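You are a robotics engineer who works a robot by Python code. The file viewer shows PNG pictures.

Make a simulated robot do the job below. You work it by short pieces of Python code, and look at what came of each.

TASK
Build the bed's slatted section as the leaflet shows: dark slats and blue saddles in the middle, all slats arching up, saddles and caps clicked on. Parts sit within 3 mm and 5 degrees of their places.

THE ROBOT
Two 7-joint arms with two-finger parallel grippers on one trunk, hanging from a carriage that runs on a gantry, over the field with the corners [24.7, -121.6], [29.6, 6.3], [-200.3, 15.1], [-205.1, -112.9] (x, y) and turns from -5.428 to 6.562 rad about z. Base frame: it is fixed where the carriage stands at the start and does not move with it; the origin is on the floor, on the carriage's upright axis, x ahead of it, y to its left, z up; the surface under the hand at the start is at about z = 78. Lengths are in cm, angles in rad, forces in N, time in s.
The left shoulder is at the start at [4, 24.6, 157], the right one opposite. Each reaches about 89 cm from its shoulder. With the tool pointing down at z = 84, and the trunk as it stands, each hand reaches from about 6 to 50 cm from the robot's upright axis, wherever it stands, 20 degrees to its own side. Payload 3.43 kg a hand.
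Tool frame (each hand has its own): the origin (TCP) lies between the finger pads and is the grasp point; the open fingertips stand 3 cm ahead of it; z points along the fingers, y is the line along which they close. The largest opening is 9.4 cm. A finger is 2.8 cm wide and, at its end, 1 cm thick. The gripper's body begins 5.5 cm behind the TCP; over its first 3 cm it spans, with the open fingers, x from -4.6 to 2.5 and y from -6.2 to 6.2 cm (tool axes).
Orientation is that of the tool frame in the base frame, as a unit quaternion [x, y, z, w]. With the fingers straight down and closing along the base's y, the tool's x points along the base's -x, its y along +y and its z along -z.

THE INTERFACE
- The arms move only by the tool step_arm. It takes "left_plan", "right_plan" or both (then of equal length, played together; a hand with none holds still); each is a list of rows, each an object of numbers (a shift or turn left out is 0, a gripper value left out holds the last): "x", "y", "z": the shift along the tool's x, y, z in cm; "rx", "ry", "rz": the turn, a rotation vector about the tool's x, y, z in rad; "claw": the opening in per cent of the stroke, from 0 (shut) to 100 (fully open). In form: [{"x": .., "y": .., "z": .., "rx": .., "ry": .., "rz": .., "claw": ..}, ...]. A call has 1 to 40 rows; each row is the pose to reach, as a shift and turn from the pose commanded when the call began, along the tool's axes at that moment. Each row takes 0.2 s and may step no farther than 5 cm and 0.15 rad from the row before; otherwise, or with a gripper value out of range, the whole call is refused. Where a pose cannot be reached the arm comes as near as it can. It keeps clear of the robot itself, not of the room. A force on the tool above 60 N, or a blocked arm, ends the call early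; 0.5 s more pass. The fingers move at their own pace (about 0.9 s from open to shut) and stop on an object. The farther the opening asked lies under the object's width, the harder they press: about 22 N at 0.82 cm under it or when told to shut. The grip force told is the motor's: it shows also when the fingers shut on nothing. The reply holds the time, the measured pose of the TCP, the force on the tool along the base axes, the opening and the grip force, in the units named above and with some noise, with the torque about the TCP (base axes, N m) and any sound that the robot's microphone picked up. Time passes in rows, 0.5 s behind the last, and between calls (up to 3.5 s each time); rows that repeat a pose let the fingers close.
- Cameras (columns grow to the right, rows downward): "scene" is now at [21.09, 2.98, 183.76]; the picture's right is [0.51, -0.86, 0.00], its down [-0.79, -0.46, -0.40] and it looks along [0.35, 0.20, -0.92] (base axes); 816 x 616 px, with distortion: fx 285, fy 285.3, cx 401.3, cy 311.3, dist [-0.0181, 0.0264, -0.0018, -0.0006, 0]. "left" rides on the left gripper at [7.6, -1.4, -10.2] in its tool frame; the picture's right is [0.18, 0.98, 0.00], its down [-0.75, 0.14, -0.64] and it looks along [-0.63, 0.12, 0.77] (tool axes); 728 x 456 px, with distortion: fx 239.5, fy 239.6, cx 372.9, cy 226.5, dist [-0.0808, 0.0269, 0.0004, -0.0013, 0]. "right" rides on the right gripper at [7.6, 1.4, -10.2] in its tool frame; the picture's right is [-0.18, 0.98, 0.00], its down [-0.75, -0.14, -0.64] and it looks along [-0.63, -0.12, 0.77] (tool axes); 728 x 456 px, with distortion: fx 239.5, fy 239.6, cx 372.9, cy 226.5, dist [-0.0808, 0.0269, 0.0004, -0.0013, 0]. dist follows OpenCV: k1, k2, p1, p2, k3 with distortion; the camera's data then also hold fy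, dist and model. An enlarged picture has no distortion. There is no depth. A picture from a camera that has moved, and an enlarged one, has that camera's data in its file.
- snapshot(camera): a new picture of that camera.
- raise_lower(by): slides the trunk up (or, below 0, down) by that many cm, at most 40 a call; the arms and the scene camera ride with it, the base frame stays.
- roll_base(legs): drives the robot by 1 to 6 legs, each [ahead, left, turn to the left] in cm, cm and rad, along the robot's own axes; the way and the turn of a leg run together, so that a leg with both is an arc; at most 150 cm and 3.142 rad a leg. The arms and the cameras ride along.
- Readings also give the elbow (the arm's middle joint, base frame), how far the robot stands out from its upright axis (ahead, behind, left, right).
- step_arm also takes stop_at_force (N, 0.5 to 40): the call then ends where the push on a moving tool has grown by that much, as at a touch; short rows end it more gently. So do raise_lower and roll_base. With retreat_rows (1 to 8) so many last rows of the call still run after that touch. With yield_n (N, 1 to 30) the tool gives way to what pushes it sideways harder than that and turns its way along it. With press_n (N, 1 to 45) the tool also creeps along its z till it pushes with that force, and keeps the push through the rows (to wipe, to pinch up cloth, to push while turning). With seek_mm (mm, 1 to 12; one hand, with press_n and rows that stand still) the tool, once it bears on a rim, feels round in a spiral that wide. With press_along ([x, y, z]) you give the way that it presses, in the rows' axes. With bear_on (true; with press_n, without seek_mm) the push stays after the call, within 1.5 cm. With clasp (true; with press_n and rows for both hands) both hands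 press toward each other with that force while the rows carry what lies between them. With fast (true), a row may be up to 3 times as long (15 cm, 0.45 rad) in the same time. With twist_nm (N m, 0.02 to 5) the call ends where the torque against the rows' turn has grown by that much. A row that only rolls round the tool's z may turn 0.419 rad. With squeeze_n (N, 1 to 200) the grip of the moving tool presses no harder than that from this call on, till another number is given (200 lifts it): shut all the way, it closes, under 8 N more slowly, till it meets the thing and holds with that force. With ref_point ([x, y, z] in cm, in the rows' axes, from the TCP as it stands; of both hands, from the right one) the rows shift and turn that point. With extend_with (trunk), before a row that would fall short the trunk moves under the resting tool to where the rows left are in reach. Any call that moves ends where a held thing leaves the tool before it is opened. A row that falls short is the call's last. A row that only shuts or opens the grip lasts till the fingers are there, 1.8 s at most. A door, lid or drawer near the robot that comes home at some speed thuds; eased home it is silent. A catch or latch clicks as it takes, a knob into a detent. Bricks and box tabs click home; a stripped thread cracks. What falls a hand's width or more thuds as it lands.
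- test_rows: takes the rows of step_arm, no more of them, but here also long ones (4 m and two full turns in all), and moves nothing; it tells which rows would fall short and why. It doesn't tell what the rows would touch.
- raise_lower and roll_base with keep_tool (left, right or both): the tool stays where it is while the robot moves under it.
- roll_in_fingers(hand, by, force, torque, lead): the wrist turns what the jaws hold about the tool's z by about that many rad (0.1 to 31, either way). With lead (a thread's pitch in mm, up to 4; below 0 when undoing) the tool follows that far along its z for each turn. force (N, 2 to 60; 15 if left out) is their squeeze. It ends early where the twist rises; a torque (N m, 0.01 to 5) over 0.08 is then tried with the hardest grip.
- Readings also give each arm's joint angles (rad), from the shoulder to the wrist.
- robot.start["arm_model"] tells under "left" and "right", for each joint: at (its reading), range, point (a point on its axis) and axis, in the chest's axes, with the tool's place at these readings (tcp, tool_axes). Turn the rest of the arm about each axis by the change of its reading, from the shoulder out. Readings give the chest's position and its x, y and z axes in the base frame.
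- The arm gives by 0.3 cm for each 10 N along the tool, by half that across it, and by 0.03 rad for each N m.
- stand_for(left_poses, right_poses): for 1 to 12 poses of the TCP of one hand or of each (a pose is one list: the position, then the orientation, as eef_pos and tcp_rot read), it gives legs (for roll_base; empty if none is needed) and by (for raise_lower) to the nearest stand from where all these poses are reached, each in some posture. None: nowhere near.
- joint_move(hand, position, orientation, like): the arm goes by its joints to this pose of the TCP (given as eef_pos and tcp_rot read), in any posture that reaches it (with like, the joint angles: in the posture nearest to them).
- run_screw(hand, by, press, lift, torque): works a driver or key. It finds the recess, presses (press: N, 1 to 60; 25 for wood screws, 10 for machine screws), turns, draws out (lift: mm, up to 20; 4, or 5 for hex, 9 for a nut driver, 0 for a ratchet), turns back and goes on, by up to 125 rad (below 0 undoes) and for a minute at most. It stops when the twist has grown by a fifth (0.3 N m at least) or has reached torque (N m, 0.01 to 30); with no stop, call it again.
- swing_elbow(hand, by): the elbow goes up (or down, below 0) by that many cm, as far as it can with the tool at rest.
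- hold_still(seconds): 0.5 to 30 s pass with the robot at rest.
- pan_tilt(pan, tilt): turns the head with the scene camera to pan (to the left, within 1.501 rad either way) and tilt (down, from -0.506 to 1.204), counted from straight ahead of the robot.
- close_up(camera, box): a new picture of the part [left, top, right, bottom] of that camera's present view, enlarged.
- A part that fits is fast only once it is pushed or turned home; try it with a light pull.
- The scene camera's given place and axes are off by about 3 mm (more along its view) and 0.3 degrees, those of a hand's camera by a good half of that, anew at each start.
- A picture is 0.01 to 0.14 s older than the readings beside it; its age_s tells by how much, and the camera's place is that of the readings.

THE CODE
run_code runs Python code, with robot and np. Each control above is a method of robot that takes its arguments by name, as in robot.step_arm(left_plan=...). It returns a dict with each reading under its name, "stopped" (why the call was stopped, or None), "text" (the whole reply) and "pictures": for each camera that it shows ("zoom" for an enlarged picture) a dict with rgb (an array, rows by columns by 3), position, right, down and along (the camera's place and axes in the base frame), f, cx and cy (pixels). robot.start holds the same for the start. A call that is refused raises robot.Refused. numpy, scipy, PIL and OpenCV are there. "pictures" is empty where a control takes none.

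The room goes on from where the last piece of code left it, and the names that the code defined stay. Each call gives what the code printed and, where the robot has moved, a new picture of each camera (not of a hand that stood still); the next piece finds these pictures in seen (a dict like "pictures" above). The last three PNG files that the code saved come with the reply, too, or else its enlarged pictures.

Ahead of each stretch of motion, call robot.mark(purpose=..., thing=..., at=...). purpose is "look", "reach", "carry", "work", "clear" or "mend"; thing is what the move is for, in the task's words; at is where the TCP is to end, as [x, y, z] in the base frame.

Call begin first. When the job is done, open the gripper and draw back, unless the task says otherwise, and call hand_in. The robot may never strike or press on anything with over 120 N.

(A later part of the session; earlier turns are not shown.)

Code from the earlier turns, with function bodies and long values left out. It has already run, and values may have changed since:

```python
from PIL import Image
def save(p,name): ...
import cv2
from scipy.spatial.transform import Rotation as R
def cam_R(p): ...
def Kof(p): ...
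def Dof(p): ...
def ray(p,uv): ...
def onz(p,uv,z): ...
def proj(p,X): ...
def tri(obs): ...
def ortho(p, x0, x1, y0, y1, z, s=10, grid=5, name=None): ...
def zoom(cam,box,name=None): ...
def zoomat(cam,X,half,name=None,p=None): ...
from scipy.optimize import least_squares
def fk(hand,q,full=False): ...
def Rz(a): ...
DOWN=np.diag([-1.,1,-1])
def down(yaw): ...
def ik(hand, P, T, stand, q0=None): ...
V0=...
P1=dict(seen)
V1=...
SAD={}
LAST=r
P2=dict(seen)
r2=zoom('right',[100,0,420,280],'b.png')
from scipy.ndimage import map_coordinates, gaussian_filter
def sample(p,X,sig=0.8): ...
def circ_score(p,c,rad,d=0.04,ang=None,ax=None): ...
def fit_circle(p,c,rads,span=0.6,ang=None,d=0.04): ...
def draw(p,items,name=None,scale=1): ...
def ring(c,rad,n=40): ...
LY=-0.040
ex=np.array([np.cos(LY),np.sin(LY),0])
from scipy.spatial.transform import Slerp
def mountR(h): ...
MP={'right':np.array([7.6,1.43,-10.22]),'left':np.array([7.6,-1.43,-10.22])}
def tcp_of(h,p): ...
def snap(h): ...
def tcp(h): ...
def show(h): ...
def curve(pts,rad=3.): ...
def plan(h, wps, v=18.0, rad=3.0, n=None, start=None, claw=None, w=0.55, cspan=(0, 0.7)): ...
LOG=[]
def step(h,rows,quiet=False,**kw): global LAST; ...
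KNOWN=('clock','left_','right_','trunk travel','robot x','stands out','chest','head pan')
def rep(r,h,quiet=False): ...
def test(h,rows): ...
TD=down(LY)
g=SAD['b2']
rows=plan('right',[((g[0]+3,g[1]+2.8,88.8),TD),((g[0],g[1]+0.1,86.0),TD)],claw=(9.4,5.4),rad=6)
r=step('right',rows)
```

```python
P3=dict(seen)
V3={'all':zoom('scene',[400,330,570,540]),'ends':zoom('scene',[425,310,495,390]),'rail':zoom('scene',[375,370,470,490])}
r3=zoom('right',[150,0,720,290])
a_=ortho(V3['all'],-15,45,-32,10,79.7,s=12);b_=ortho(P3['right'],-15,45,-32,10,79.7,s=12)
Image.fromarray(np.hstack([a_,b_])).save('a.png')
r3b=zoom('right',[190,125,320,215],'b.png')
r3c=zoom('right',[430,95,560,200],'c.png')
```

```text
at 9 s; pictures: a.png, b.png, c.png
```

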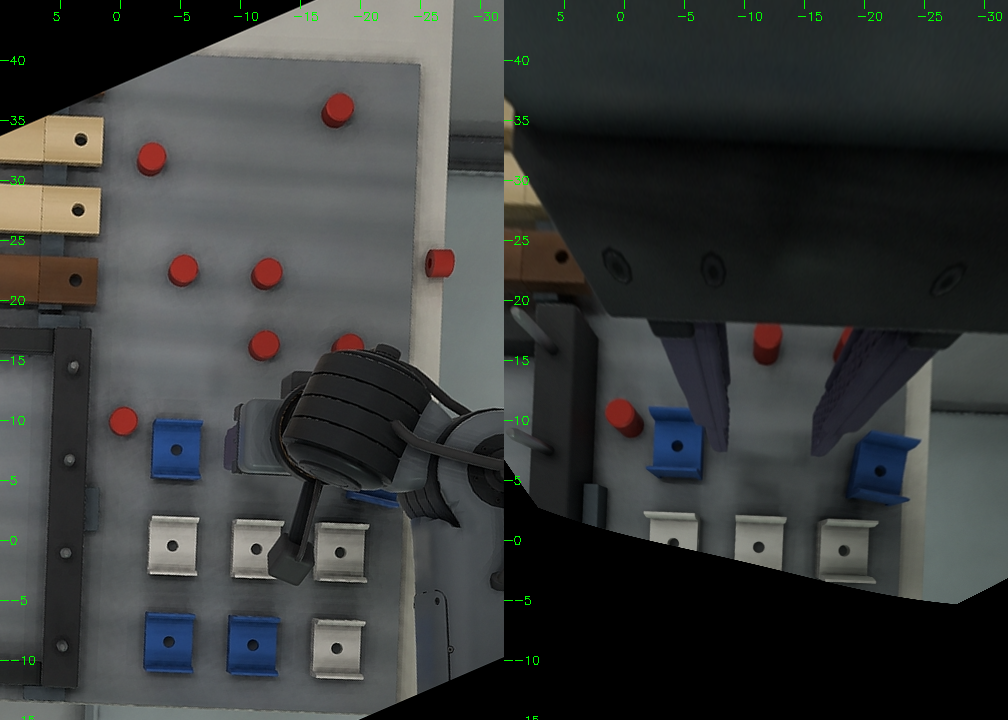

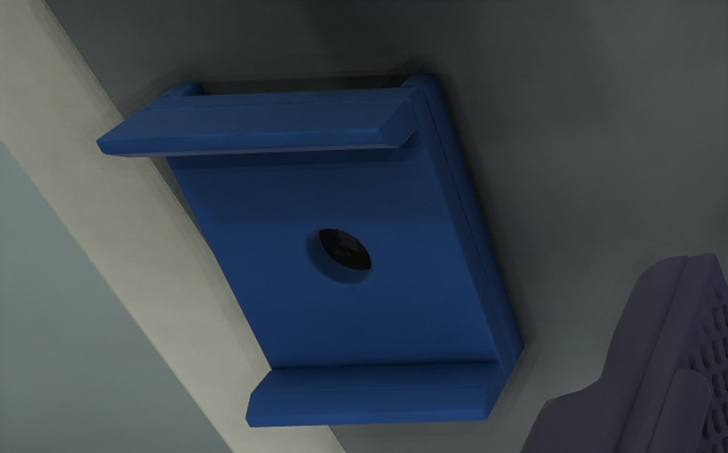

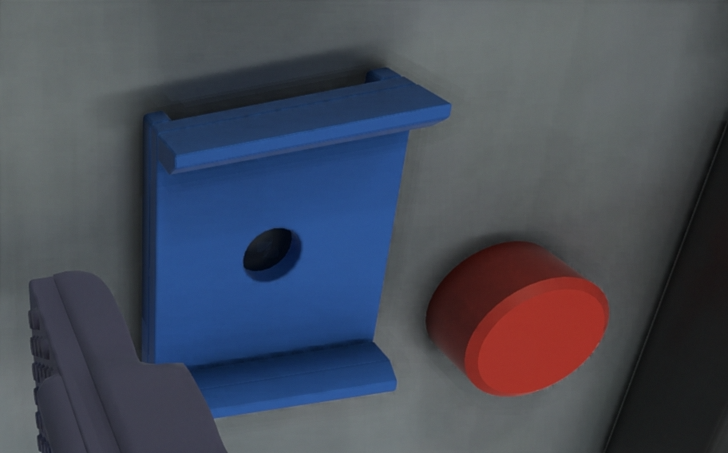

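```python
OBS=[]  # (name, cam, picture, uv)
def add(name,cam,p,guess,rads=(.5,),span=0.7,d=0.05,minscore=3,ang=None,verbose=True):
    uv=proj(p,guess)[0];H,W=p['rgb'].shape[:2]
    if not(8<uv[0]<W-8 and 8<uv[1]<H-8): return None
    c,rad,s=fit_circle(p,guess,rads,span=span,d=d,ang=ang)
    if verbose: print(name,cam,c,rad,round(s,1))
    if s>minscore: OBS.append((name,cam,p,tuple(proj(p,c)[0])))
    return c
for k,g in SAD.items():
    add(k,'scene',V0['sad'],g,verbose=False);add(k,'scene',V1['sad'],g,verbose=False)
    if k not in('b2','w2','w3'): add(k,'scene',V3['all'],g)
for k in('b1','w2','w3'): add(k,'right',r3c if k=='b1' else r3,SAD[k]+[.2,.2,.2],rads=(.48,.5,.52))
for i in range(4):
    g=np.array([21.34,3.75,80.8])+5.8*i*ex
    for cam,p in[('scene',V0['ends']),('scene',V3['ends']),('right',P1['right']),('right',r2)]:
        add('sR%d'%(i+1),cam,p,g+(np.array([.1,.2,.2]) if cam=='right' else 0))
CAP={'c1':(9.86,-.32),'c2':(22.4,-5.25),'c3':(22.1,-12.2),'c4':(16.1,-12.0),'c5':(15.9,-19.0),'c6':(31.7,-2.6),'c7':(35.6,-18.1)}
for k,g in CAP.items():
    for cam,p in[('scene',V0['caps']),('scene',V3['all'])]:
        if (k,id(p)) in (('c5',id(V3['all'])),('c7',id(V0['caps']))):continue
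        add(k,cam,p,[g[0],g[1],80.6],rads=(.95,1.0,1.05,1.1),span=.5,minscore=99)
```

```text
b1 scene [ 7.5  -4.71 79.71] 0.5 5.7
w1 scene [-0.49 -4.37 79.73] 0.5 9.7
b3 scene [-8.5  -4.07 79.79] 0.5 6.2
b4 scene [ -8.78 -11.1   79.66] 0.5 6.3
w4 scene [ -9.05 -18.06  79.77] 0.5 9.5
b1 right [ 7.75 -4.49 79.91] 0.48 10.1
w2 right [ -0.6  -11.2   79.97] 0.48 12.4
w3 right [ -0.89 -18.28  79.83] 0.48 9.9
sR1 scene [21.34  3.76 80.8 ] 0.5 5.3
sR1 scene [21.37  3.73 80.8 ] 0.5 5.9
sR1 right [21.4   4.01 81.  ] 0.5 3.0
sR1 right [21.47  4.06 81.  ] 0.5 5.0
sR2 scene [27.12  3.52 80.8 ] 0.5 12.5
sR2 scene [27.14  3.5  80.8 ] 0.5 11.8
sR2 right [27.21  3.84 81.  ] 0.5 6.0
sR2 right [27.32  3.85 81.  ] 0.5 8.5
sR3 scene [32.91  3.29 80.8 ] 0.5 12.2
sR3 scene [32.93  3.27 80.8 ] 0.5 12.2
sR3 right [33.07  3.57 81.  ] 0.5 6.2
sR3 right [33.18  3.62 81.  ] 0.5 9.3
sR4 scene [38.74  3.07 80.8 ] 0.5 5.5
sR4 scene [38.73  3.02 80.8 ] 0.5 6.9
sR4 right [38.92  3.31 81.  ] 0.5 3.8
sR4 right [39.03  3.39 81.  ] 0.5 6.0
c1 scene [ 9.9 -0.3 80.6] 1.1 6.0
c1 scene [ 9.84 -0.23 80.6 ] 1.1 5.1
c2 scene [22.46 -5.26 80.6 ] 1.1 6.1
c2 scene [22.39 -5.22 80.6 ] 1.1 5.1
c3 scene [ 22.17 -12.19  80.6 ] 1.1 5.9
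c3 scene [ 22.12 -12.18  80.6 ] 1.1 5.0
c4 scene [ 16.2  -11.99  80.6 ] 1.1 5.8
c4 scene [ 16.16 -11.92  80.6 ] 1.1 4.8
c5 scene [ 15.92 -18.95  80.6 ] 1.1 5.6
c6 scene [31.73 -2.63 80.6 ] 1.1 5.9
c6 scene [31.64 -2.6  80.6 ] 1.1 5.0
c7 scene [ 35.71 -18.05  80.6 ] 1.1 4.9
at 9 s; pictures: none, as the robot has not moved
```

```python
CORR={c:np.zeros(6) for c in('scene','left','right')}
def fix(p,cam,corr=None):
    c=CORR[cam] if corr is None else corr
    q=dict(p);Rc=cam_R(p);q['position']=np.array(p['position'])+Rc@c[:3];Rn=Rc@R.from_rotvec(c[3:]).as_matrix()
    q['right'],q['down'],q['along']=Rn.T
    return q
PTS={}
def BA(extra=None,verbose=True):
    names=sorted({o[0] for o in OBS if sum(1 for q in OBS if q[0]==o[0])>1})
    x0=[]
    for n in names:
        x0+=list(PTS[n] if n in PTS else tri([(o[2],o[3]) for o in OBS if o[0]==n])[0])
    cams=['scene','left','right'];x0=np.r_[np.concatenate([CORR[c] for c in cams]),x0]
    ob=[o for o in OBS if o[0] in names]
    dirs=[cam_R(o[2]).T@ray(o[2],o[3]) for o in ob];Rs=[cam_R(o[2]) for o in ob]
    def f(x,det=False):
        out=[]
        cr={c:x[6*i:6*i+6] for i,c in enumerate(cams)};rm={c:R.from_rotvec(cr[c][3:]).as_matrix() for c in cams}
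        X={n:x[18+3*i:21+3*i] for i,n in enumerate(names)}
        for o,d,Rc in zip(ob,dirs,Rs):
            pos=o[2]['position']+Rc@cr[o[1]][:3];dd=Rc@rm[o[1]]@d
            e=np.cross(X[o[0]]-pos,dd);out.append(e/(0.03 if o[1]=='scene' else 0.02))
        if det:return out
        for c in cams:
            s=1 if c=='scene' else .6
            out.append(cr[c][:3]/(s*np.array([.25,.25,.4])));out.append(cr[c][3:]/(s*.004))
        if extra: out+=extra(X,cr)
        return np.concatenate([np.atleast_1d(a) for a in out])
    s=least_squares(f,x0,loss='soft_l1',f_scale=2.)
    cov=np.linalg.inv(s.jac.T@s.jac);sd=np.sqrt(np.diag(cov))
    for i,c in enumerate(cams):
        CORR[c]=s.x[6*i:6*i+6]
        if verbose:print(c,CORR[c][:3],np.degrees(CORR[c][3:]),'sd',sd[6*i:6*i+3],np.degrees(sd[6*i+3:6*i+6]))
    res=f(s.x,True)
    for i,n in enumerate(names):
        PTS[n]=s.x[18+3*i:21+3*i]
        if verbose:print(n,PTS[n],'sd',sd[18+3*i:21+3*i],'res',[round(float(np.linalg.norm(e)),1) for o,e in zip(ob,res) if o[0]==n])
def extra0(X,cr):
    zs=np.array([X[k][2] for k in X if k[0] in'bw' and len(k)==2]);zl=np.array([X[k][2] for k in X if k[:2] in('sR','sL')])
    return [(zs-zs.mean())/.02,(zl-zl.mean())/.02]
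BA(extra0)
```

```text
scene [ 0.19 -0.09 -0.09] [ 0.22 -0.11 -0.28] sd [0.15 0.13 0.23] [0.06 0.06 0.04]
left [ 0. -0. -0.] [ 0.  0. -0.] sd [0.15 0.15 0.24] [0.14 0.14 0.14]
right [-0.24  0.14  0.43] [-0.1   0.33 -0.01] sd [0.12 0.14 0.21] [0.07 0.08 0.08]
b1 [ 8.04 -4.72 79.76] sd [0.12 0.11 0.22] res [0.7, 0.3, 1.0, 1.3]
b2 [  7.78 -11.71  79.76] sd [0.13 0.12 0.22] res [0.2, 0.2]
b3 [-7.98 -4.16 79.76] sd [0.13 0.12 0.22] res [0.3, 0.3, 0.6]
b4 [ -8.22 -11.15  79.76] sd [0.13 0.12 0.22] res [0.1, 0.3, 0.3]
sR1 [21.84  3.84 80.93] sd [0.12 0.12 0.22] res [0.4, 0.8, 0.6]
sR2 [27.61  3.65 80.93] sd [0.12 0.12 0.22] res [1.0, 1.1, 1.3, 0.7]
sR3 [33.43  3.42 80.94] sd [0.12 0.11 0.22] res [1.0, 0.4, 0.5, 1.0]
sR4 [39.25  3.21 80.94] sd [0.12 0.11 0.22] res [0.9, 0.3, 1.6, 1.2]
w1 [ 0.02 -4.42 79.76] sd [0.13 0.12 0.22] res [0.8, 0.5, 1.0]
w2 [ -0.23 -11.45  79.76] sd [0.13 0.12 0.22] res [0.6, 0.8, 0.8]
w3 [ -0.48 -18.43  79.76] sd [0.13 0.12 0.22] res [0.4, 0.9, 0.8]
w4 [ -8.46 -18.15  79.76] sd [0.14 0.13 0.22] res [0.2, 0.5, 0.5]
at 9 s; pictures: none, as the robot has not moved
```

```python
f1=zoom('right',[290,145,470,258],'a.png')
def toolcam(h,p):
    P,T=tcp_of(h,snap(h)) if False else tcp_of(h,p)
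    q=dict(p);q['position']=T.T@(np.array(p['position'])-P);q['right'],q['down'],q['along']=(T.T@cam_R(p)).T
    return q
tf=toolcam('right',f1);print(tf['position'],tf['along'],tf['f'])
items=[]
for s in(1,-1):
    for x in(1.4,-1.4):
        items.append([[x,s*2.695,3.0]]);items.append([[x,s*3.695,3.0]])
draw(tf,items,'b.png')
im=Image.fromarray(P2['right']['rgb'].astype('uint8')).crop((260,135,500,250)).resize((960,460),Image.BICUBIC);im.save('c.png')
```

```text
[  7.6    1.43 -10.22] [-0.63 -0.12  0.77] 941.9
at 9 s; pictures: a.png, b.png, c.png
```

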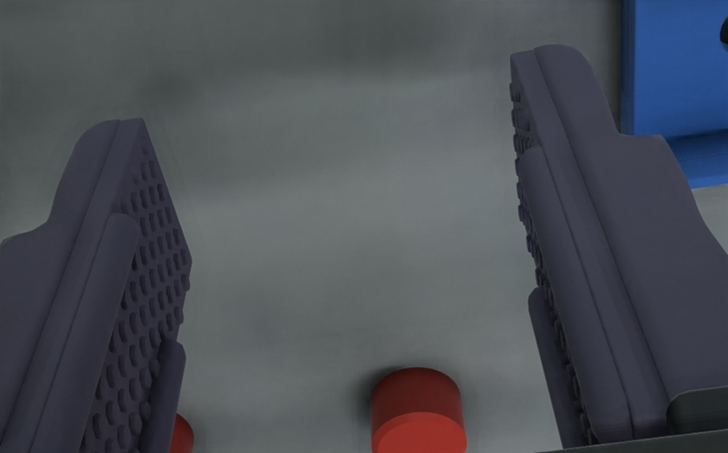

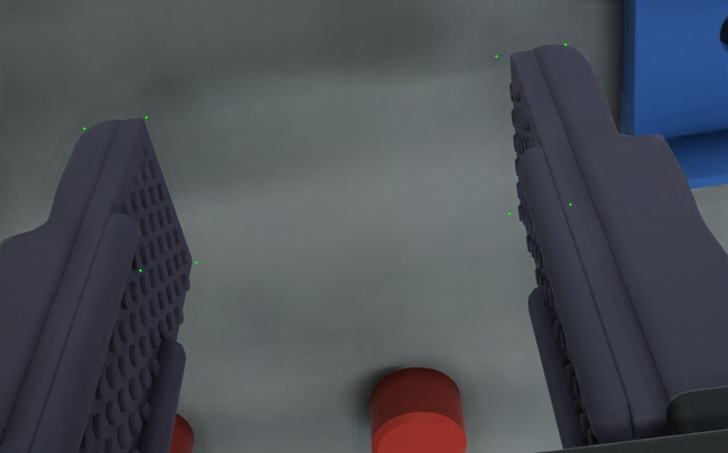

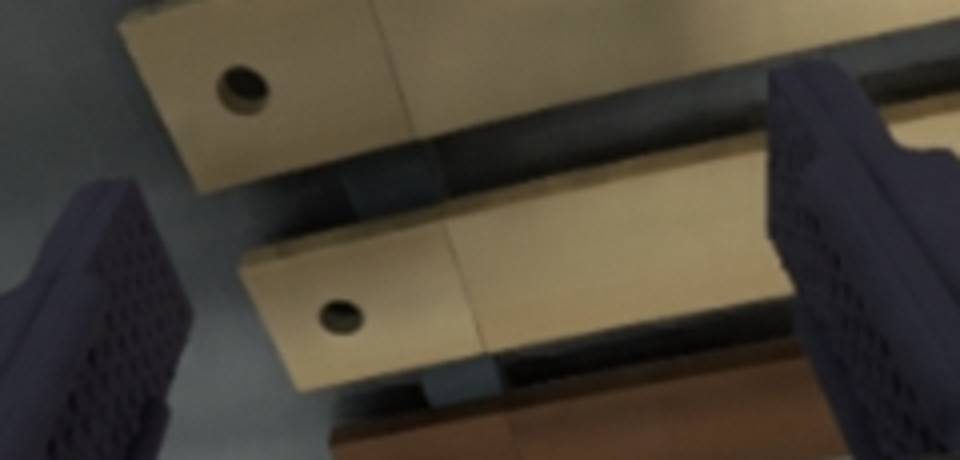

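```python
FING=[('right',tf,(142,119),(1.4,-2.695,3.0)),('right',tf,(511,54),(1.4,2.695,3.0)),('right',tf,(191.5,262),(-1.4,-2.695,3.0))]
def extra1(X,cr):
    out=extra0(X,cr)
    for cam,p,uv,Xt in FING:
        Rc=cam_R(p);d=Rc@R.from_rotvec(cr[cam][3:]).as_matrix()@Rc.T@ray(p,uv);pos=p['position']+Rc@cr[cam][:3]
        Xt=np.array(Xt)+[0,np.sign(Xt[1])*0.12,0]
        out.append(np.cross(Xt-pos,d)/0.04)
    return out
BA(extra1)
pc=fix(r3c,'right');pb=fix(r3b,'right')
for n,p in(('a.png',pc),('b.png',pb)):
    Image.fromarray(p['rgb'].astype('uint8')).resize((1456,906),Image.BICUBIC).point(lambda v:min(255,int(255*(v/255)**.7))).save(n)
```

```text
scene [-0.05  0.05 -0.19] [ 0.23 -0.09 -0.22] sd [0.11 0.09 0.12] [0.05 0.06 0.03]
left [ 0. -0. -0.] [-0. -0.  0.] sd [0.15 0.15 0.24] [0.14 0.14 0.14]
right [-0.15 -0.05  0.2 ] [-0.13  0.24  0.04] sd [0.03 0.03 0.1 ] [0.06 0.07 0.08]
b1 [ 7.79 -4.58 79.81] sd [0.05 0.04 0.1 ] res [0.9, 0.5, 1.3, 1.7]
b2 [  7.52 -11.56  79.81] sd [0.06 0.04 0.1 ] res [0.3, 0.3]
b3 [-8.24 -3.99 79.81] sd [0.06 0.04 0.1 ] res [0.5, 0.3, 0.6]
b4 [ -8.48 -10.99  79.81] sd [0.06 0.04 0.1 ] res [0.2, 0.2, 0.4]
sR1 [21.58  3.98 80.96] sd [0.05 0.04 0.1 ] res [0.7, 1.3, 1.1]
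sR2 [27.36  3.78 80.96] sd [0.05 0.04 0.1 ] res [1.4, 1.5, 1.3, 0.9]
sR3 [33.19  3.55 80.96] sd [0.06 0.04 0.1 ] res [1.4, 0.6, 0.5, 1.3]
sR4 [39.01  3.33 80.97] sd [0.06 0.04 0.1 ] res [1.1, 0.4, 1.6, 1.5]
w1 [-0.23 -4.27 79.81] sd [0.06 0.04 0.1 ] res [1.0, 0.5, 1.1]
w2 [ -0.49 -11.3   79.81] sd [0.06 0.04 0.1 ] res [0.7, 1.2, 1.2]
w3 [ -0.75 -18.28  79.81] sd [0.06 0.04 0.1 ] res [0.5, 1.1, 1.0]
w4 [ -8.73 -17.98  79.81] sd [0.06 0.05 0.1 ] res [0.4, 0.5, 0.6]
at 9 s; pictures: a.png, b.png
```

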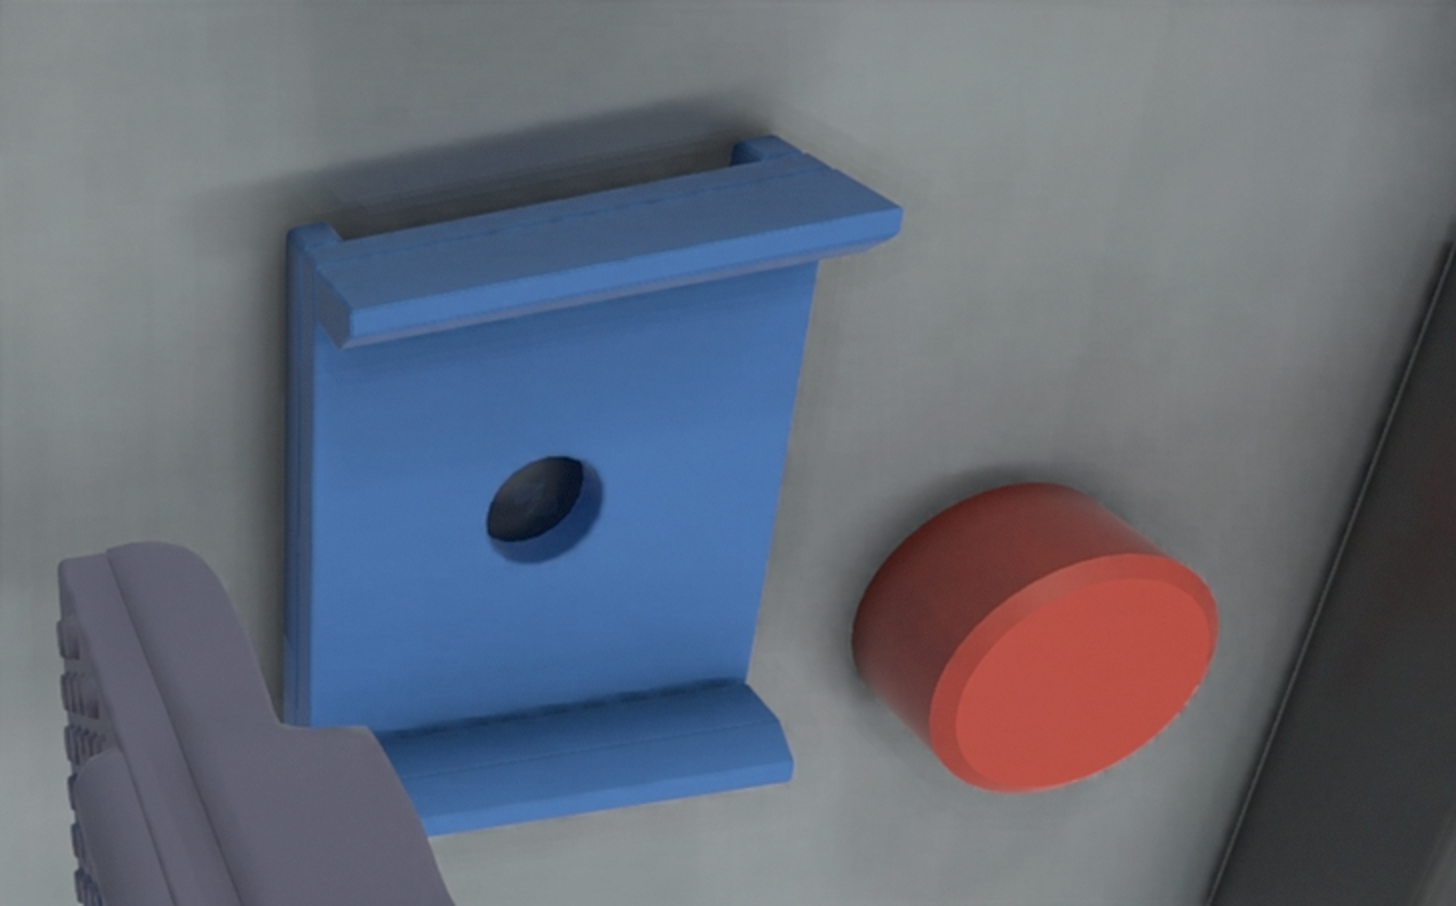

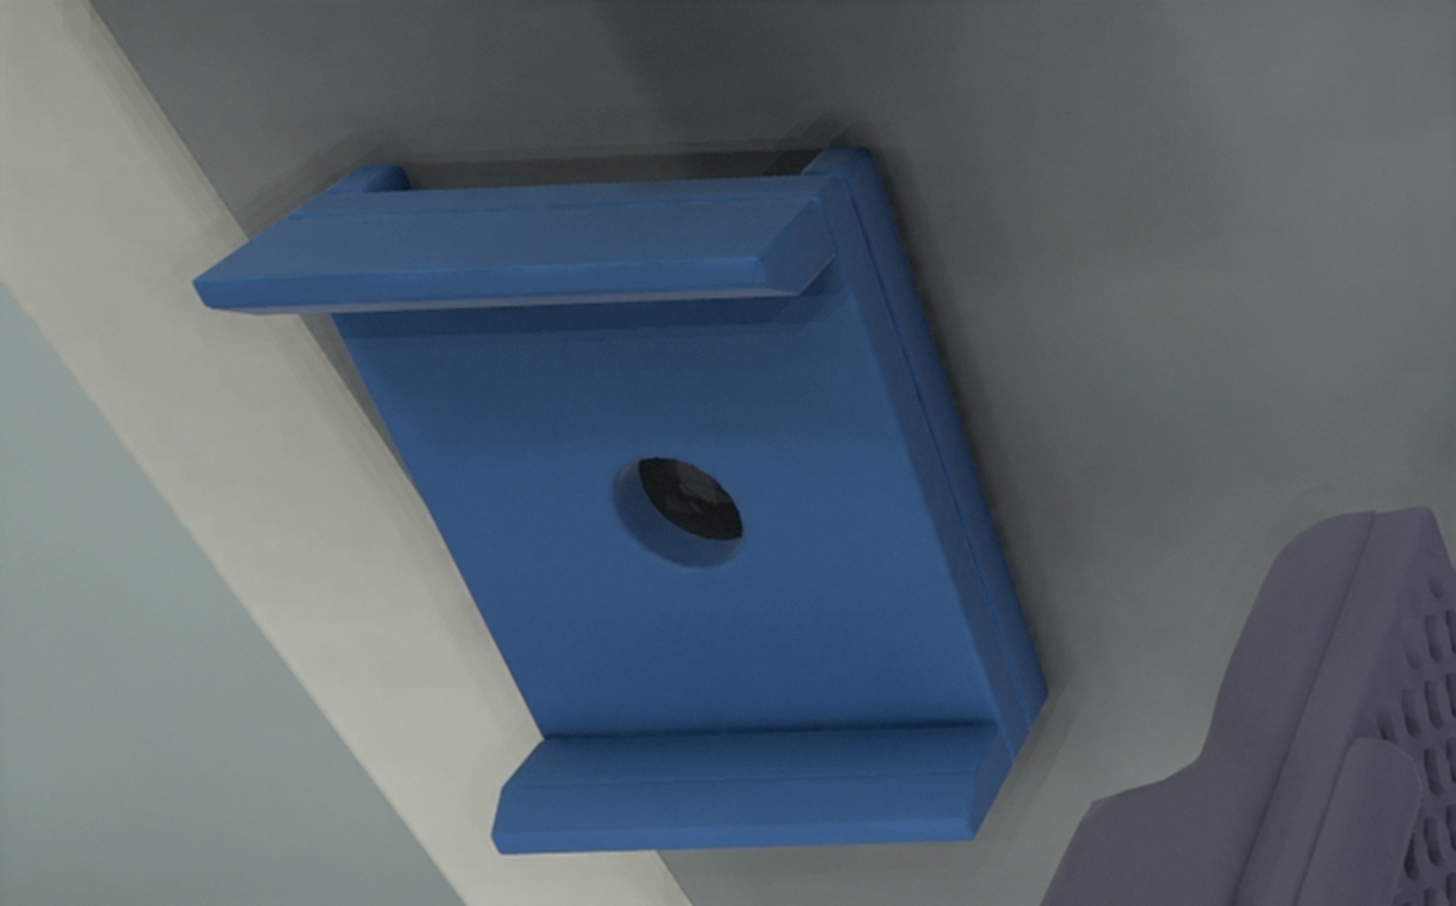

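```python
h2=lambda u,v:((u+.5)/2-.5,(v+.5)/2-.5)
# (view, sx, sy, level, uv) level: 't' lip top, 'b' flange bottom, 'h' hole
D=[('c',-1,-1,'t',(351,309)),('c',-1,1,'t',(903,207)),('c',1,1,'t',(794,779)),('c',-1,-1,'b',(288,229)),('c',-1,1,'b',(775,134)),('c',0,0,'h',(545.5,509.5)),
   ('b',-1,-1,'t',(192,282)),('b',-1,1,'t',(758,257)),('b',1,-1,'t',(498,855)),('b',1,1,'t',(975,838)),('b',-1,1,'b',(869,146)),('b',1,1,'b',(1050,694)),('b',0,0,'h',(679,512))]
def f(x):
    L,W,ht,hb,x1,y1,a1,x2,y2,a2=x;o=[]
    for v,sx,sy,lv,uv in D:
        c,a,p=((x1,y1),a1,pc) if v=='c' else((x2,y2),a2,pb)
        X=np.r_[c,79.81]+Rz(a)@np.array([sx*L/2,sy*W/2,{'t':ht,'b':-hb,'h':0}[lv]])
        o+=list(proj(p,X)[0]-h2(*uv))
    return o
s=least_squares(f,[5,4,1,1,7.8,-4.6,-.04,5.8,-21.3,-.2]);print(np.round(s.x,3),np.round(s.fun,1))
B2=np.r_[s.x[7:9],79.81];B2yaw=s.x[9]
# cap size from the same picture
for z in(80.3,80.5,80.7): print(fit_circle(pc,[10.1,-.15,z],(1.0,1.05,1.1,1.15,1.2),span=.5))
for z in(78.6,78.8,79.0): print(fit_circle(pc,[10.1,-.15,z],(1.15,1.2,1.25),span=.3,ang=np.linspace(np.pi*.85,np.pi*1.65,30)))
```

```text
[  4.76   3.87   1.11   1.03   7.8   -4.61  -0.04   5.78 -21.23  -0.19] [ 1.2  1.7 -0.   0.1 -1.4 -1.3 -0.4  0.1  0.9 -0.7 -0.5 -0.5 -0.8 -0.3  0.4  0.4  0.8 -0.1 -0.2  0.3  0.2 -0.8  0.2  0.6 -0.3  0.4]
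(array([10.19, -0.19, 80.3 ]), 1.15, np.float64(8.13978415431138))
(array([10.06, -0.31, 80.5 ]), 1.15, np.float64(8.037999870898789))
(array([ 9.92, -0.44, 80.7 ]), 1.1, np.float64(7.5910542119029545))
(array([10.28, -0.11, 78.6 ]), 1.15, np.float64(6.471391680730912))
(array([10.17, -0.22, 78.8 ]), 1.15, np.float64(6.510720826173012))
(array([10.06, -0.32, 79.  ]), 1.15, np.float64(6.542332975631824))
at 9 s; pictures: none, as the robot has not moved
```

```python
MAT=78.8
T=down(B2yaw)
robot.mark(purpose='reach',thing='blue saddle',at=[B2[0],B2[1],82.0])
rows=plan('right',[((B2[0],B2[1]+1.5,85.8),T),((B2[0],B2[1],84.6),T)],rad=2)
r=step('right',rows)
def sad_meas(h,g,z=79.81,name=None,half=60):
    p=fix(zoomat(h,g,half),h)
    c,rad,s=fit_circle(p,[g[0],g[1],z],(.48,),span=.8,d=.03)
    if name: draw(p,[ring(c,rad)],name)
    return c,s,p
c,s,p=sad_meas('right',B2,name='a.png');print(c,s)
```

```text
t 10.1 stopped None F [-0.3, -0.6, -0.1] M [-0.02, 0.0, 0.0] w 5.39 g 0.1 q [-0.23  0.03  0.21  1.75 -1.19 -1.48  1.05] elb [-26.03, -17.77, 108.27] chest 142.09 ["right joints allow a turn about the tool's z of: [4.363, -4.363]"]
right TCP [  5.66 -21.26  84.57] rot [ 0.0067  0.0029 -0.1818]
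[  5.73 -21.37  79.81] 6.672974208996412
at 10 s; pictures: scene, right, a.png
```

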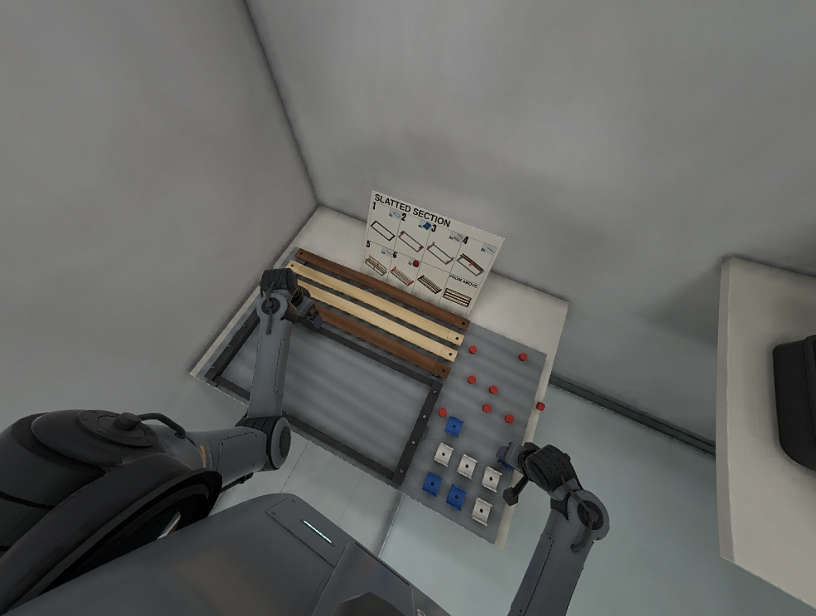

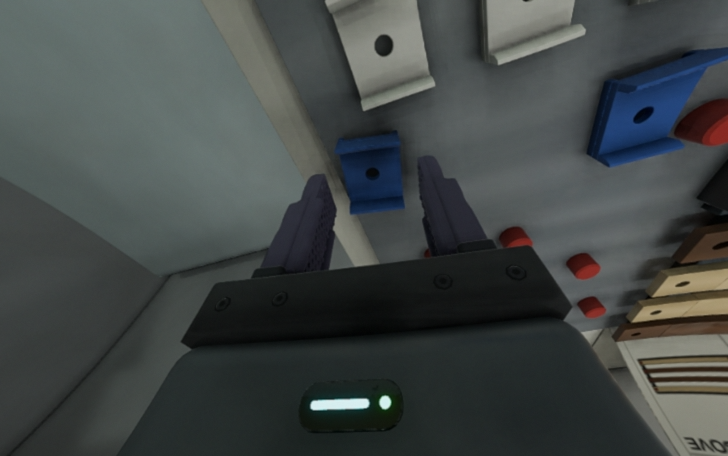

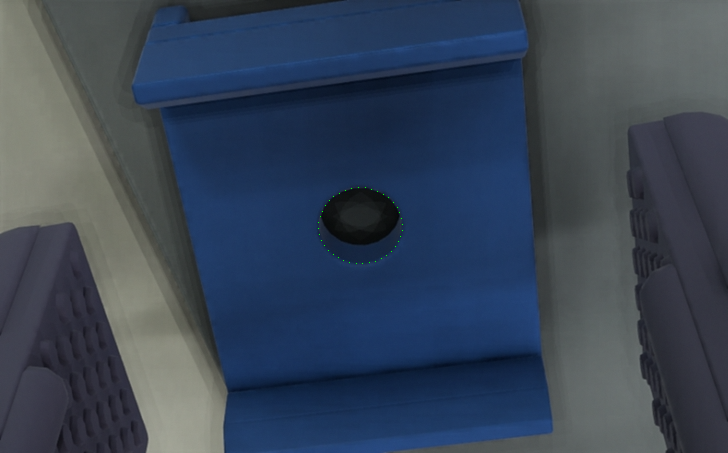

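```python
def addz(name,h,g,half=60,rads=(.48,),**kw):
    p=zoomat(h,g,half);q=fix(p,h)
    c,rad,s=fit_circle(q,g,rads,span=kw.get('span',.6),d=kw.get('d',.04));print(name,h,c,rad,round(s,1))
    OBS.append((name,h,p,tuple(proj(q,c)[0])));return c
OBS.append(('b5','right',r3b,h2(679,512)))
addz('b5','right',B2);addz('b1','right',PTS['b1']);addz('w3','right',PTS['w3'])
addz('sR1','right',PTS['sR1'],rads=(.5,))
for k in range(1,5):
    addz('sR%d'%k,'scene',PTS['sR%d'%k],half=68,rads=(.5,),d=.06)
OBS.pop(-5)
BA(extra1)
```

```text
b5 right [  5.72 -21.37  79.81] 0.48 7.1
b1 right [ 7.84 -4.31 79.81] 0.48 10.3
w3 right [ -0.85 -18.22  79.81] 0.48 14.3
sR1 right [21.99  4.37 80.96] 0.5 7.5
sR1 scene [21.59  3.96 80.96] 0.5 6.2
sR2 scene [27.37  3.73 80.96] 0.5 12.3
sR3 scene [33.19  3.54 80.96] 0.5 12.6
sR4 scene [39.    3.33 80.97] 0.5 7.1
scene [-0.11 -0.   -0.24] [ 0.2  -0.07 -0.17] sd [0.1  0.09 0.12] [0.05 0.05 0.03]
left [ 0. -0.  0.] [-0. -0. -0.] sd [0.15 0.15 0.24] [0.14 0.14 0.14]
right [-0.1  -0.04  0.12] [-0.11  0.09  0.08] sd [0.03 0.03 0.1 ] [0.06 0.06 0.06]
b1 [ 7.72 -4.52 79.98] sd [0.05 0.04 0.1 ] res [0.4, 0.5, 1.1, 5.3, 3.7]
b2 [  7.45 -11.51  79.96] sd [0.06 0.04 0.1 ] res [0.1, 0.1]
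b3 [-8.29 -3.93 79.96] sd [0.05 0.04 0.1 ] res [0.4, 0.2, 0.6]
b4 [ -8.54 -10.92  79.96] sd [0.06 0.04 0.1 ] res [0.2, 0.4, 0.5]
b5 [  5.68 -21.28  79.93] sd [0.06 0.05 0.1 ] res [4.6, 2.9]
sR1 [21.53  4.01 81.05] sd [0.05 0.04 0.1 ] res [0.7, 1.0, 1.6, 0.7]
sR2 [27.3   3.79 81.05] sd [0.05 0.03 0.1 ] res [0.9, 1.1, 1.4, 1.6, 1.2]
sR3 [33.12  3.56 81.06] sd [0.05 0.03 0.1 ] res [1.1, 0.3, 1.5, 1.6, 0.1]
sR4 [38.94  3.34 81.06] sd [0.06 0.04 0.09] res [1.2, 0.1, 3.0, 1.3, 0.4]
w1 [-0.29 -4.21 79.96] sd [0.05 0.04 0.1 ] res [0.8, 0.4, 1.1]
w2 [ -0.54 -11.24  79.96] sd [0.05 0.04 0.1 ] res [1.1, 1.0, 1.6]
w3 [ -0.83 -18.2   79.96] sd [0.05 0.04 0.1 ] res [0.9, 1.2, 0.8, 2.7]
w4 [ -8.79 -17.91  79.96] sd [0.06 0.04 0.1 ] res [0.2, 0.4, 0.7]
at 10 s; pictures: 080_zoom.png, 082_zoom.png, 084_zoom.png
```

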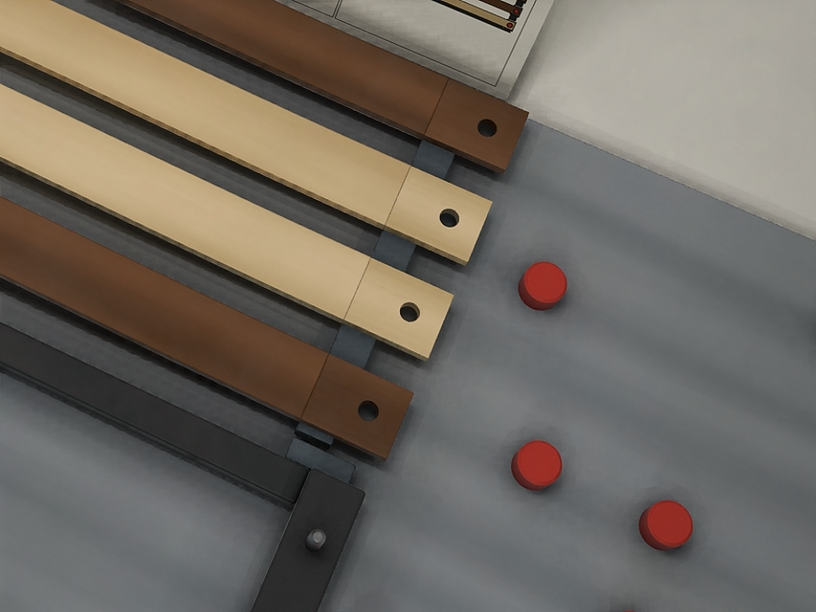

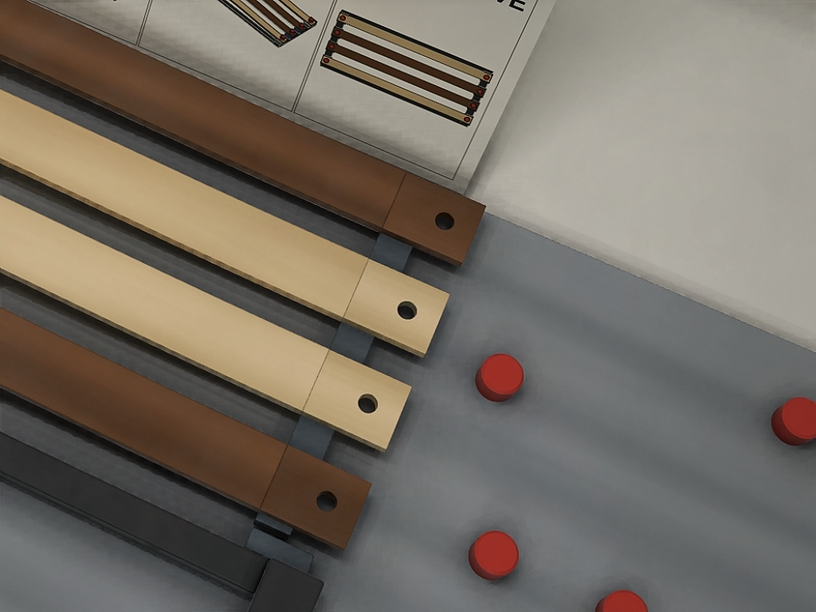

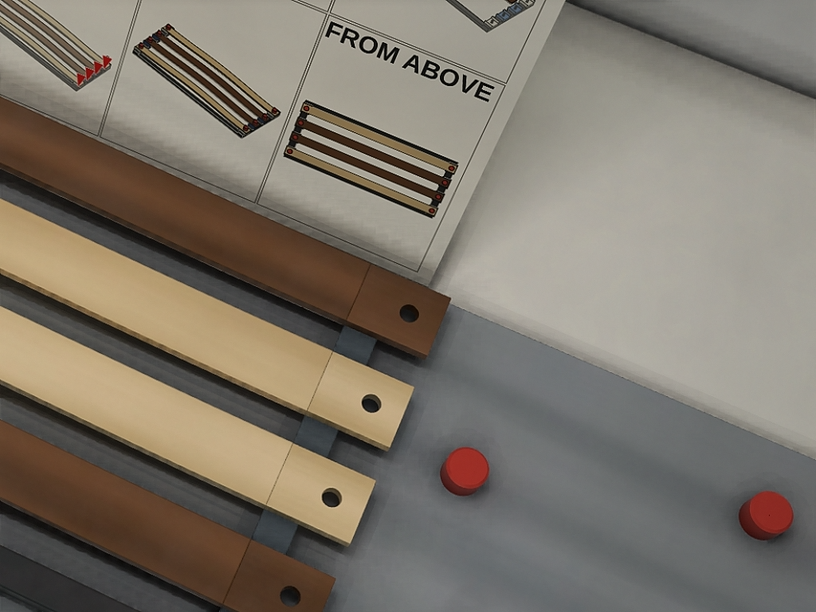

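```python
def rowsto(h,poses,claws=None,start=None):
    P0,T0=start if start is not None else tcp(h);rows=[]
    for i,(P,T) in enumerate(poses):
        d=T0.T@(np.array(P,float)-P0);rv=R.from_matrix(T0.T@T).as_rotvec()
        row={a:round(float(b),4) for a,b in zip(('x','y','z','rx','ry','rz'),np.r_[d,rv])}
        if claws is not None and claws[i] is not None: row['claw']=float(np.clip(claws[i]/9.4*100,0,100))
        rows.append(row)
    return rows
T=down(B2yaw)
zs=[84.2,83.7,83.2,82.75,82.45]+list(np.arange(82.3,81.45,-.1))
rows=rowsto('right',[((5.72,-21.35,z),T) for z in zs])
r=step('right',rows,stop_at_force=2.5)
print(LOG)
```

```text
t 13.4 stopped stopped in row 14 (right hand): the force on the tool changed by as much as was asked; the commanded pose now lies on the row's line, as far along as the tool got F [0.6, 0.5, 0.1] M [0.0, 0.02, 0.01] w 5.39 g 0.1 q [-0.23  0.19  0.03  1.68 -1.02 -1.35  1.08] elb [-26.54, -22.59, 109.1] chest 142.09 ["right joints allow a turn about the tool's z of: [3.84, -5.236]", "stopped in row 14 (right hand): the force on the tool changed by as much as was asked; the commanded pose now lies on the row's line, as far along as the tool got"]
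right TCP [  5.85 -21.23  81.86] rot [-0.001   0.0019 -0.1799]
[]
at 13 s; pictures: scene, right
```

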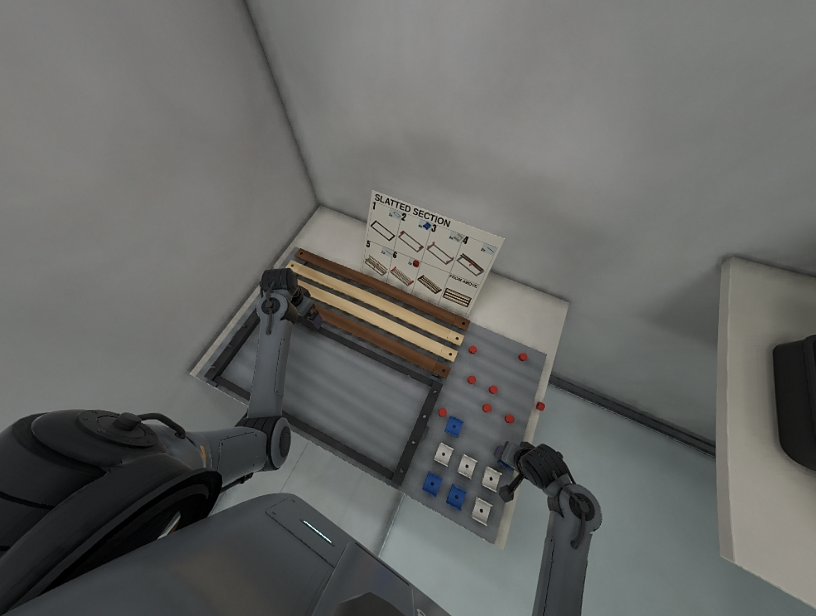

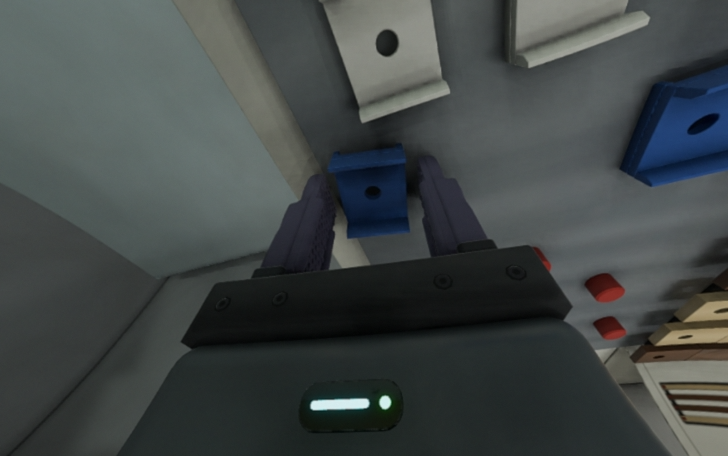

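```python
MAT=78.85
PIN0=[np.array([14.1,4.22,83.4])-7.5*i*ex for i in range(4)]
V4={'r12':zoomat('scene',(PIN0[0]+PIN0[1])/2,68),'r34':zoomat('scene',(PIN0[2]+PIN0[3])/2,68)}
ims=[]
for p in (V0['rail'],V1['rail'],V4['r12'],r3):
    q=fix(p,'right' if p is r3 else 'scene');row=[]
    for g in PIN0:
        pp=fix(V4['r34'],'scene') if (p is V4['r12'] and g[0]<3) else q
        im=ortho(pp,g[0]-1.2,g[0]+1.2,g[1]-1.2,g[1]+1.2,g[2],s=90,grid=0)[:215,:215].copy()
        im=(255*(im/255.)**.6).astype('uint8');cv2.drawMarker(im,(108,108),(0,255,0),0,8,1);row.append(im)
    ims.append(np.hstack(row))
Image.fromarray(np.vstack(ims)).save('a.png')
save(r3,'b.png')
```

```text
at 13 s; pictures: a.png, b.png
```

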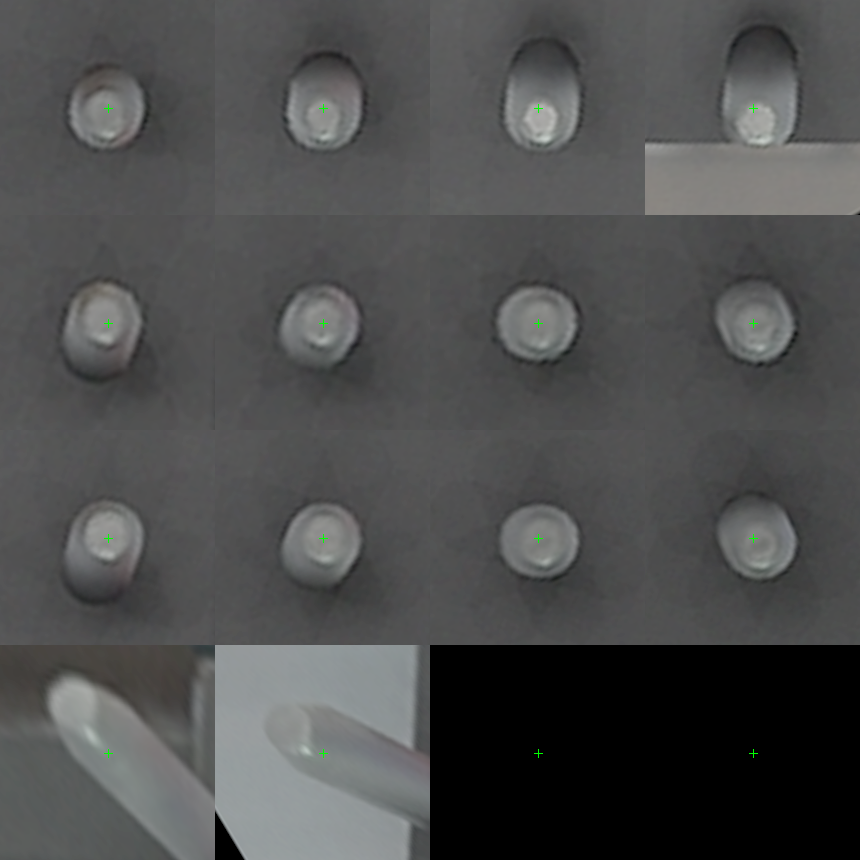

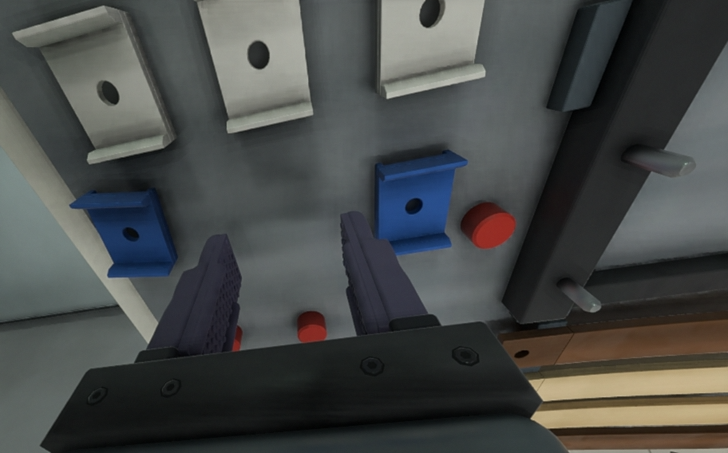

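```python
tiles=[(V0['rail'],[(105,111),(108,118),(110,120),(111,123)]),(V1['rail'],[(103,106),(106,107),(109,109),(111,110)]),(V4['r12'],[(105,105),(108,108),(110,111),(115,113)]),(r3,[(73,55),(75,83)])]
for p,uvs in tiles:
    cam='right' if p is r3 else 'scene'
    for i,(u,v) in enumerate(uvs):
        pp=V4['r34'] if (p is V4['r12'] and i>1) else p
        X=PIN0[i]+np.array([(107.5-v)/90,(107.5-u)/90,0])
        OBS.append(('pR%d'%(i+1),cam,pp,tuple(proj(fix(pp,cam),X)[0])))
def extra2(X,cr):
    out=extra1(X,cr)
    zs=np.array([X[k][2] for k in X if k[:2] in('pR','pL')]);out.append((zs-zs.mean())/.02)
    out.append(np.array([(X['b1'][2]-(MAT+1.02))/.05]))
    return out
BA(extra2,verbose=False)
for k in PTS:
    if k[0] in 'pb':print(k,PTS[k])
print(CORR)
P,T=tcp('right')
robot.mark(purpose='reach',thing='blue saddle',at=list(P+[0,0,.12]))
rows=rowsto('right',[(P+[0,0,.12],T)]*2,[4.6,0])
r=step('right',rows)
def held(h,name=None,zt=2.1,rad=.48):
    p=toolcam(h,fix(zoom(h,[300,130,450,224]),h)) if False else None
    p0=zoom(h,[303,140,443,228]);q=fix(p0,h);P,T=tcp_of(h,p0)
    t=dict(q);t['position']=T.T@(q['position']-P);t['right'],t['down'],t['along']=(T.T@cam_R(q)).T
    c,rr,s=fit_circle(t,[0,0,zt],(rad,),span=.7,d=.03)
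    if name:draw(t,[ring(c,rr)],name)
    return c,s,t
c,s,t=held('right','a.png');print('hole in tool',c,s)
```

```text
b1 [ 7.76 -4.55 79.88]
b2 [  7.51 -11.54  79.86]
b3 [-8.23 -3.96 79.86]
b4 [ -8.48 -10.96  79.86]
b5 [  5.74 -21.3   79.84]
pR1 [14.16  4.22 83.71]
pR2 [ 6.64  4.49 83.69]
pR3 [-0.87  4.78 83.7 ]
pR4 [-8.35  5.04 83.7 ]
{'scene': array([-0.09, -0.02, -0.15,  0.  , -0.  , -0.  ]), 'left': array([-0.,  0., -0., -0., -0., -0.]), 'right': array([-0.11, -0.06,  0.17, -0.  ,  0.  , -0.  ])}
t 14.6 stopped None F [-0.4, 0.3, 0.4] M [0.02, -0.01, -0.03] w 3.83 g 21.9 q [-0.23  0.18  0.04  1.68 -1.03 -1.35  1.08] elb [-26.41, -22.57, 108.81] chest 142.09 ["right joints allow a turn about the tool's z of: [4.014, -5.236]"]
right TCP [  5.85 -21.32  81.96] rot [-0.0006  0.0003 -0.1879]
hole in tool [0.15 0.   2.1 ] 6.442294475725913
at 15 s; pictures: scene, right, a.png
```

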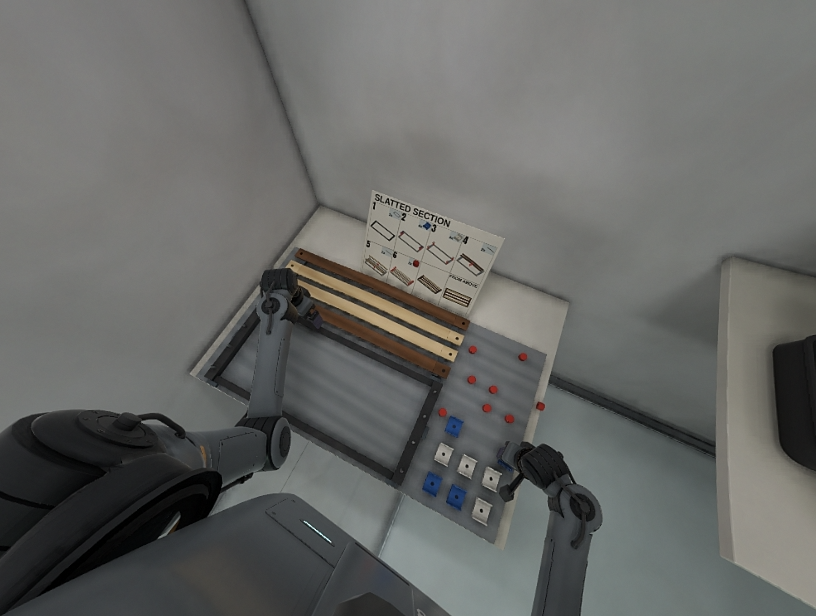

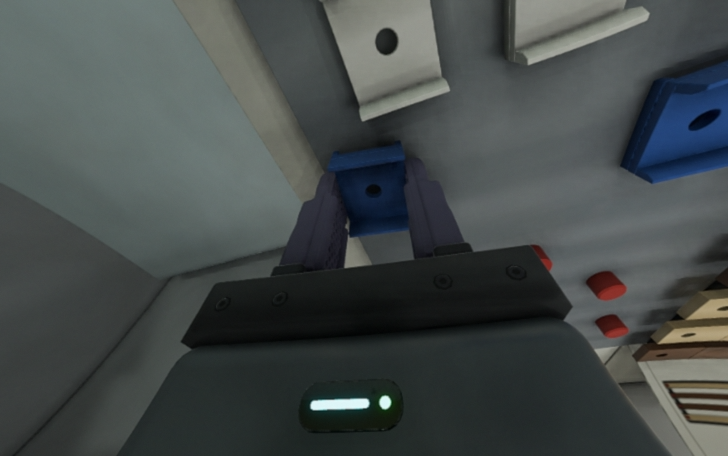

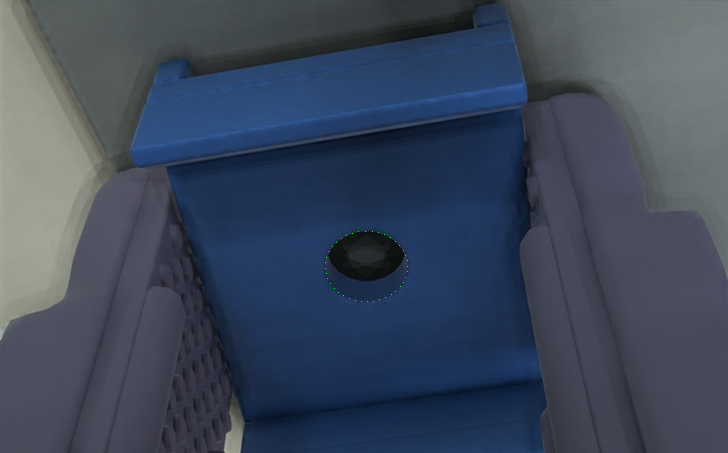

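```python
LY=-0.037;ex=np.array([np.cos(LY),np.sin(LY),0]);ey=np.array([-np.sin(LY),np.cos(LY),0]);TD=down(LY)
HOLE={'right':c.copy()}
def over(h,pin,z,T=None):
    T=TD if T is None else T
    o=T@np.array([HOLE[h][0],HOLE[h][1],0]);return np.array([pin[0]-o[0],pin[1]-o[1],z])
P,T=tcp('right');pin=PTS['pR2']
robot.mark(purpose='carry',thing='blue saddle',at=list(over('right',pin,83.4)))
rows=plan('right',[(P+[0,0,6.2],T),(over('right',pin,88.3),TD),(over('right',pin,86.65),TD)],rad=[4,1.3])
r=step('right',rows)
c,s,t=held('right','a.png');print('hole in tool',c,s)
p=fix(zoom('right',[280,0,480,125]),'right');draw(p,[ring(PTS['pR3'],.22),ring(PTS['pR3']-[0,0,2.85],.44)],'b.png')
p=fix(zoom('right',[333,165,413,215]),'right');draw(p,[ring(pin,.22)],'c.png')
```

```text
t 17.3 stopped None F [-0.6, 0.2, -0.2] M [0.02, -0.03, -0.01] w 3.83 g 22.2 q [-0.05  0.01 -0.58  1.64 -0.95 -1.6   1.45] elb [-20.23, -15.92, 107.9] chest 142.08 ["right joints allow a turn about the tool's z of: [3.491, -4.887]"]
right TCP [ 6.74  4.48 86.71] rot [-0.0025 -0.0072 -0.0344]
hole in tool [0.15 0.   2.1 ] 5.5430213566494855
at 17 s; pictures: scene, right, a.png, b.png, c.png
```

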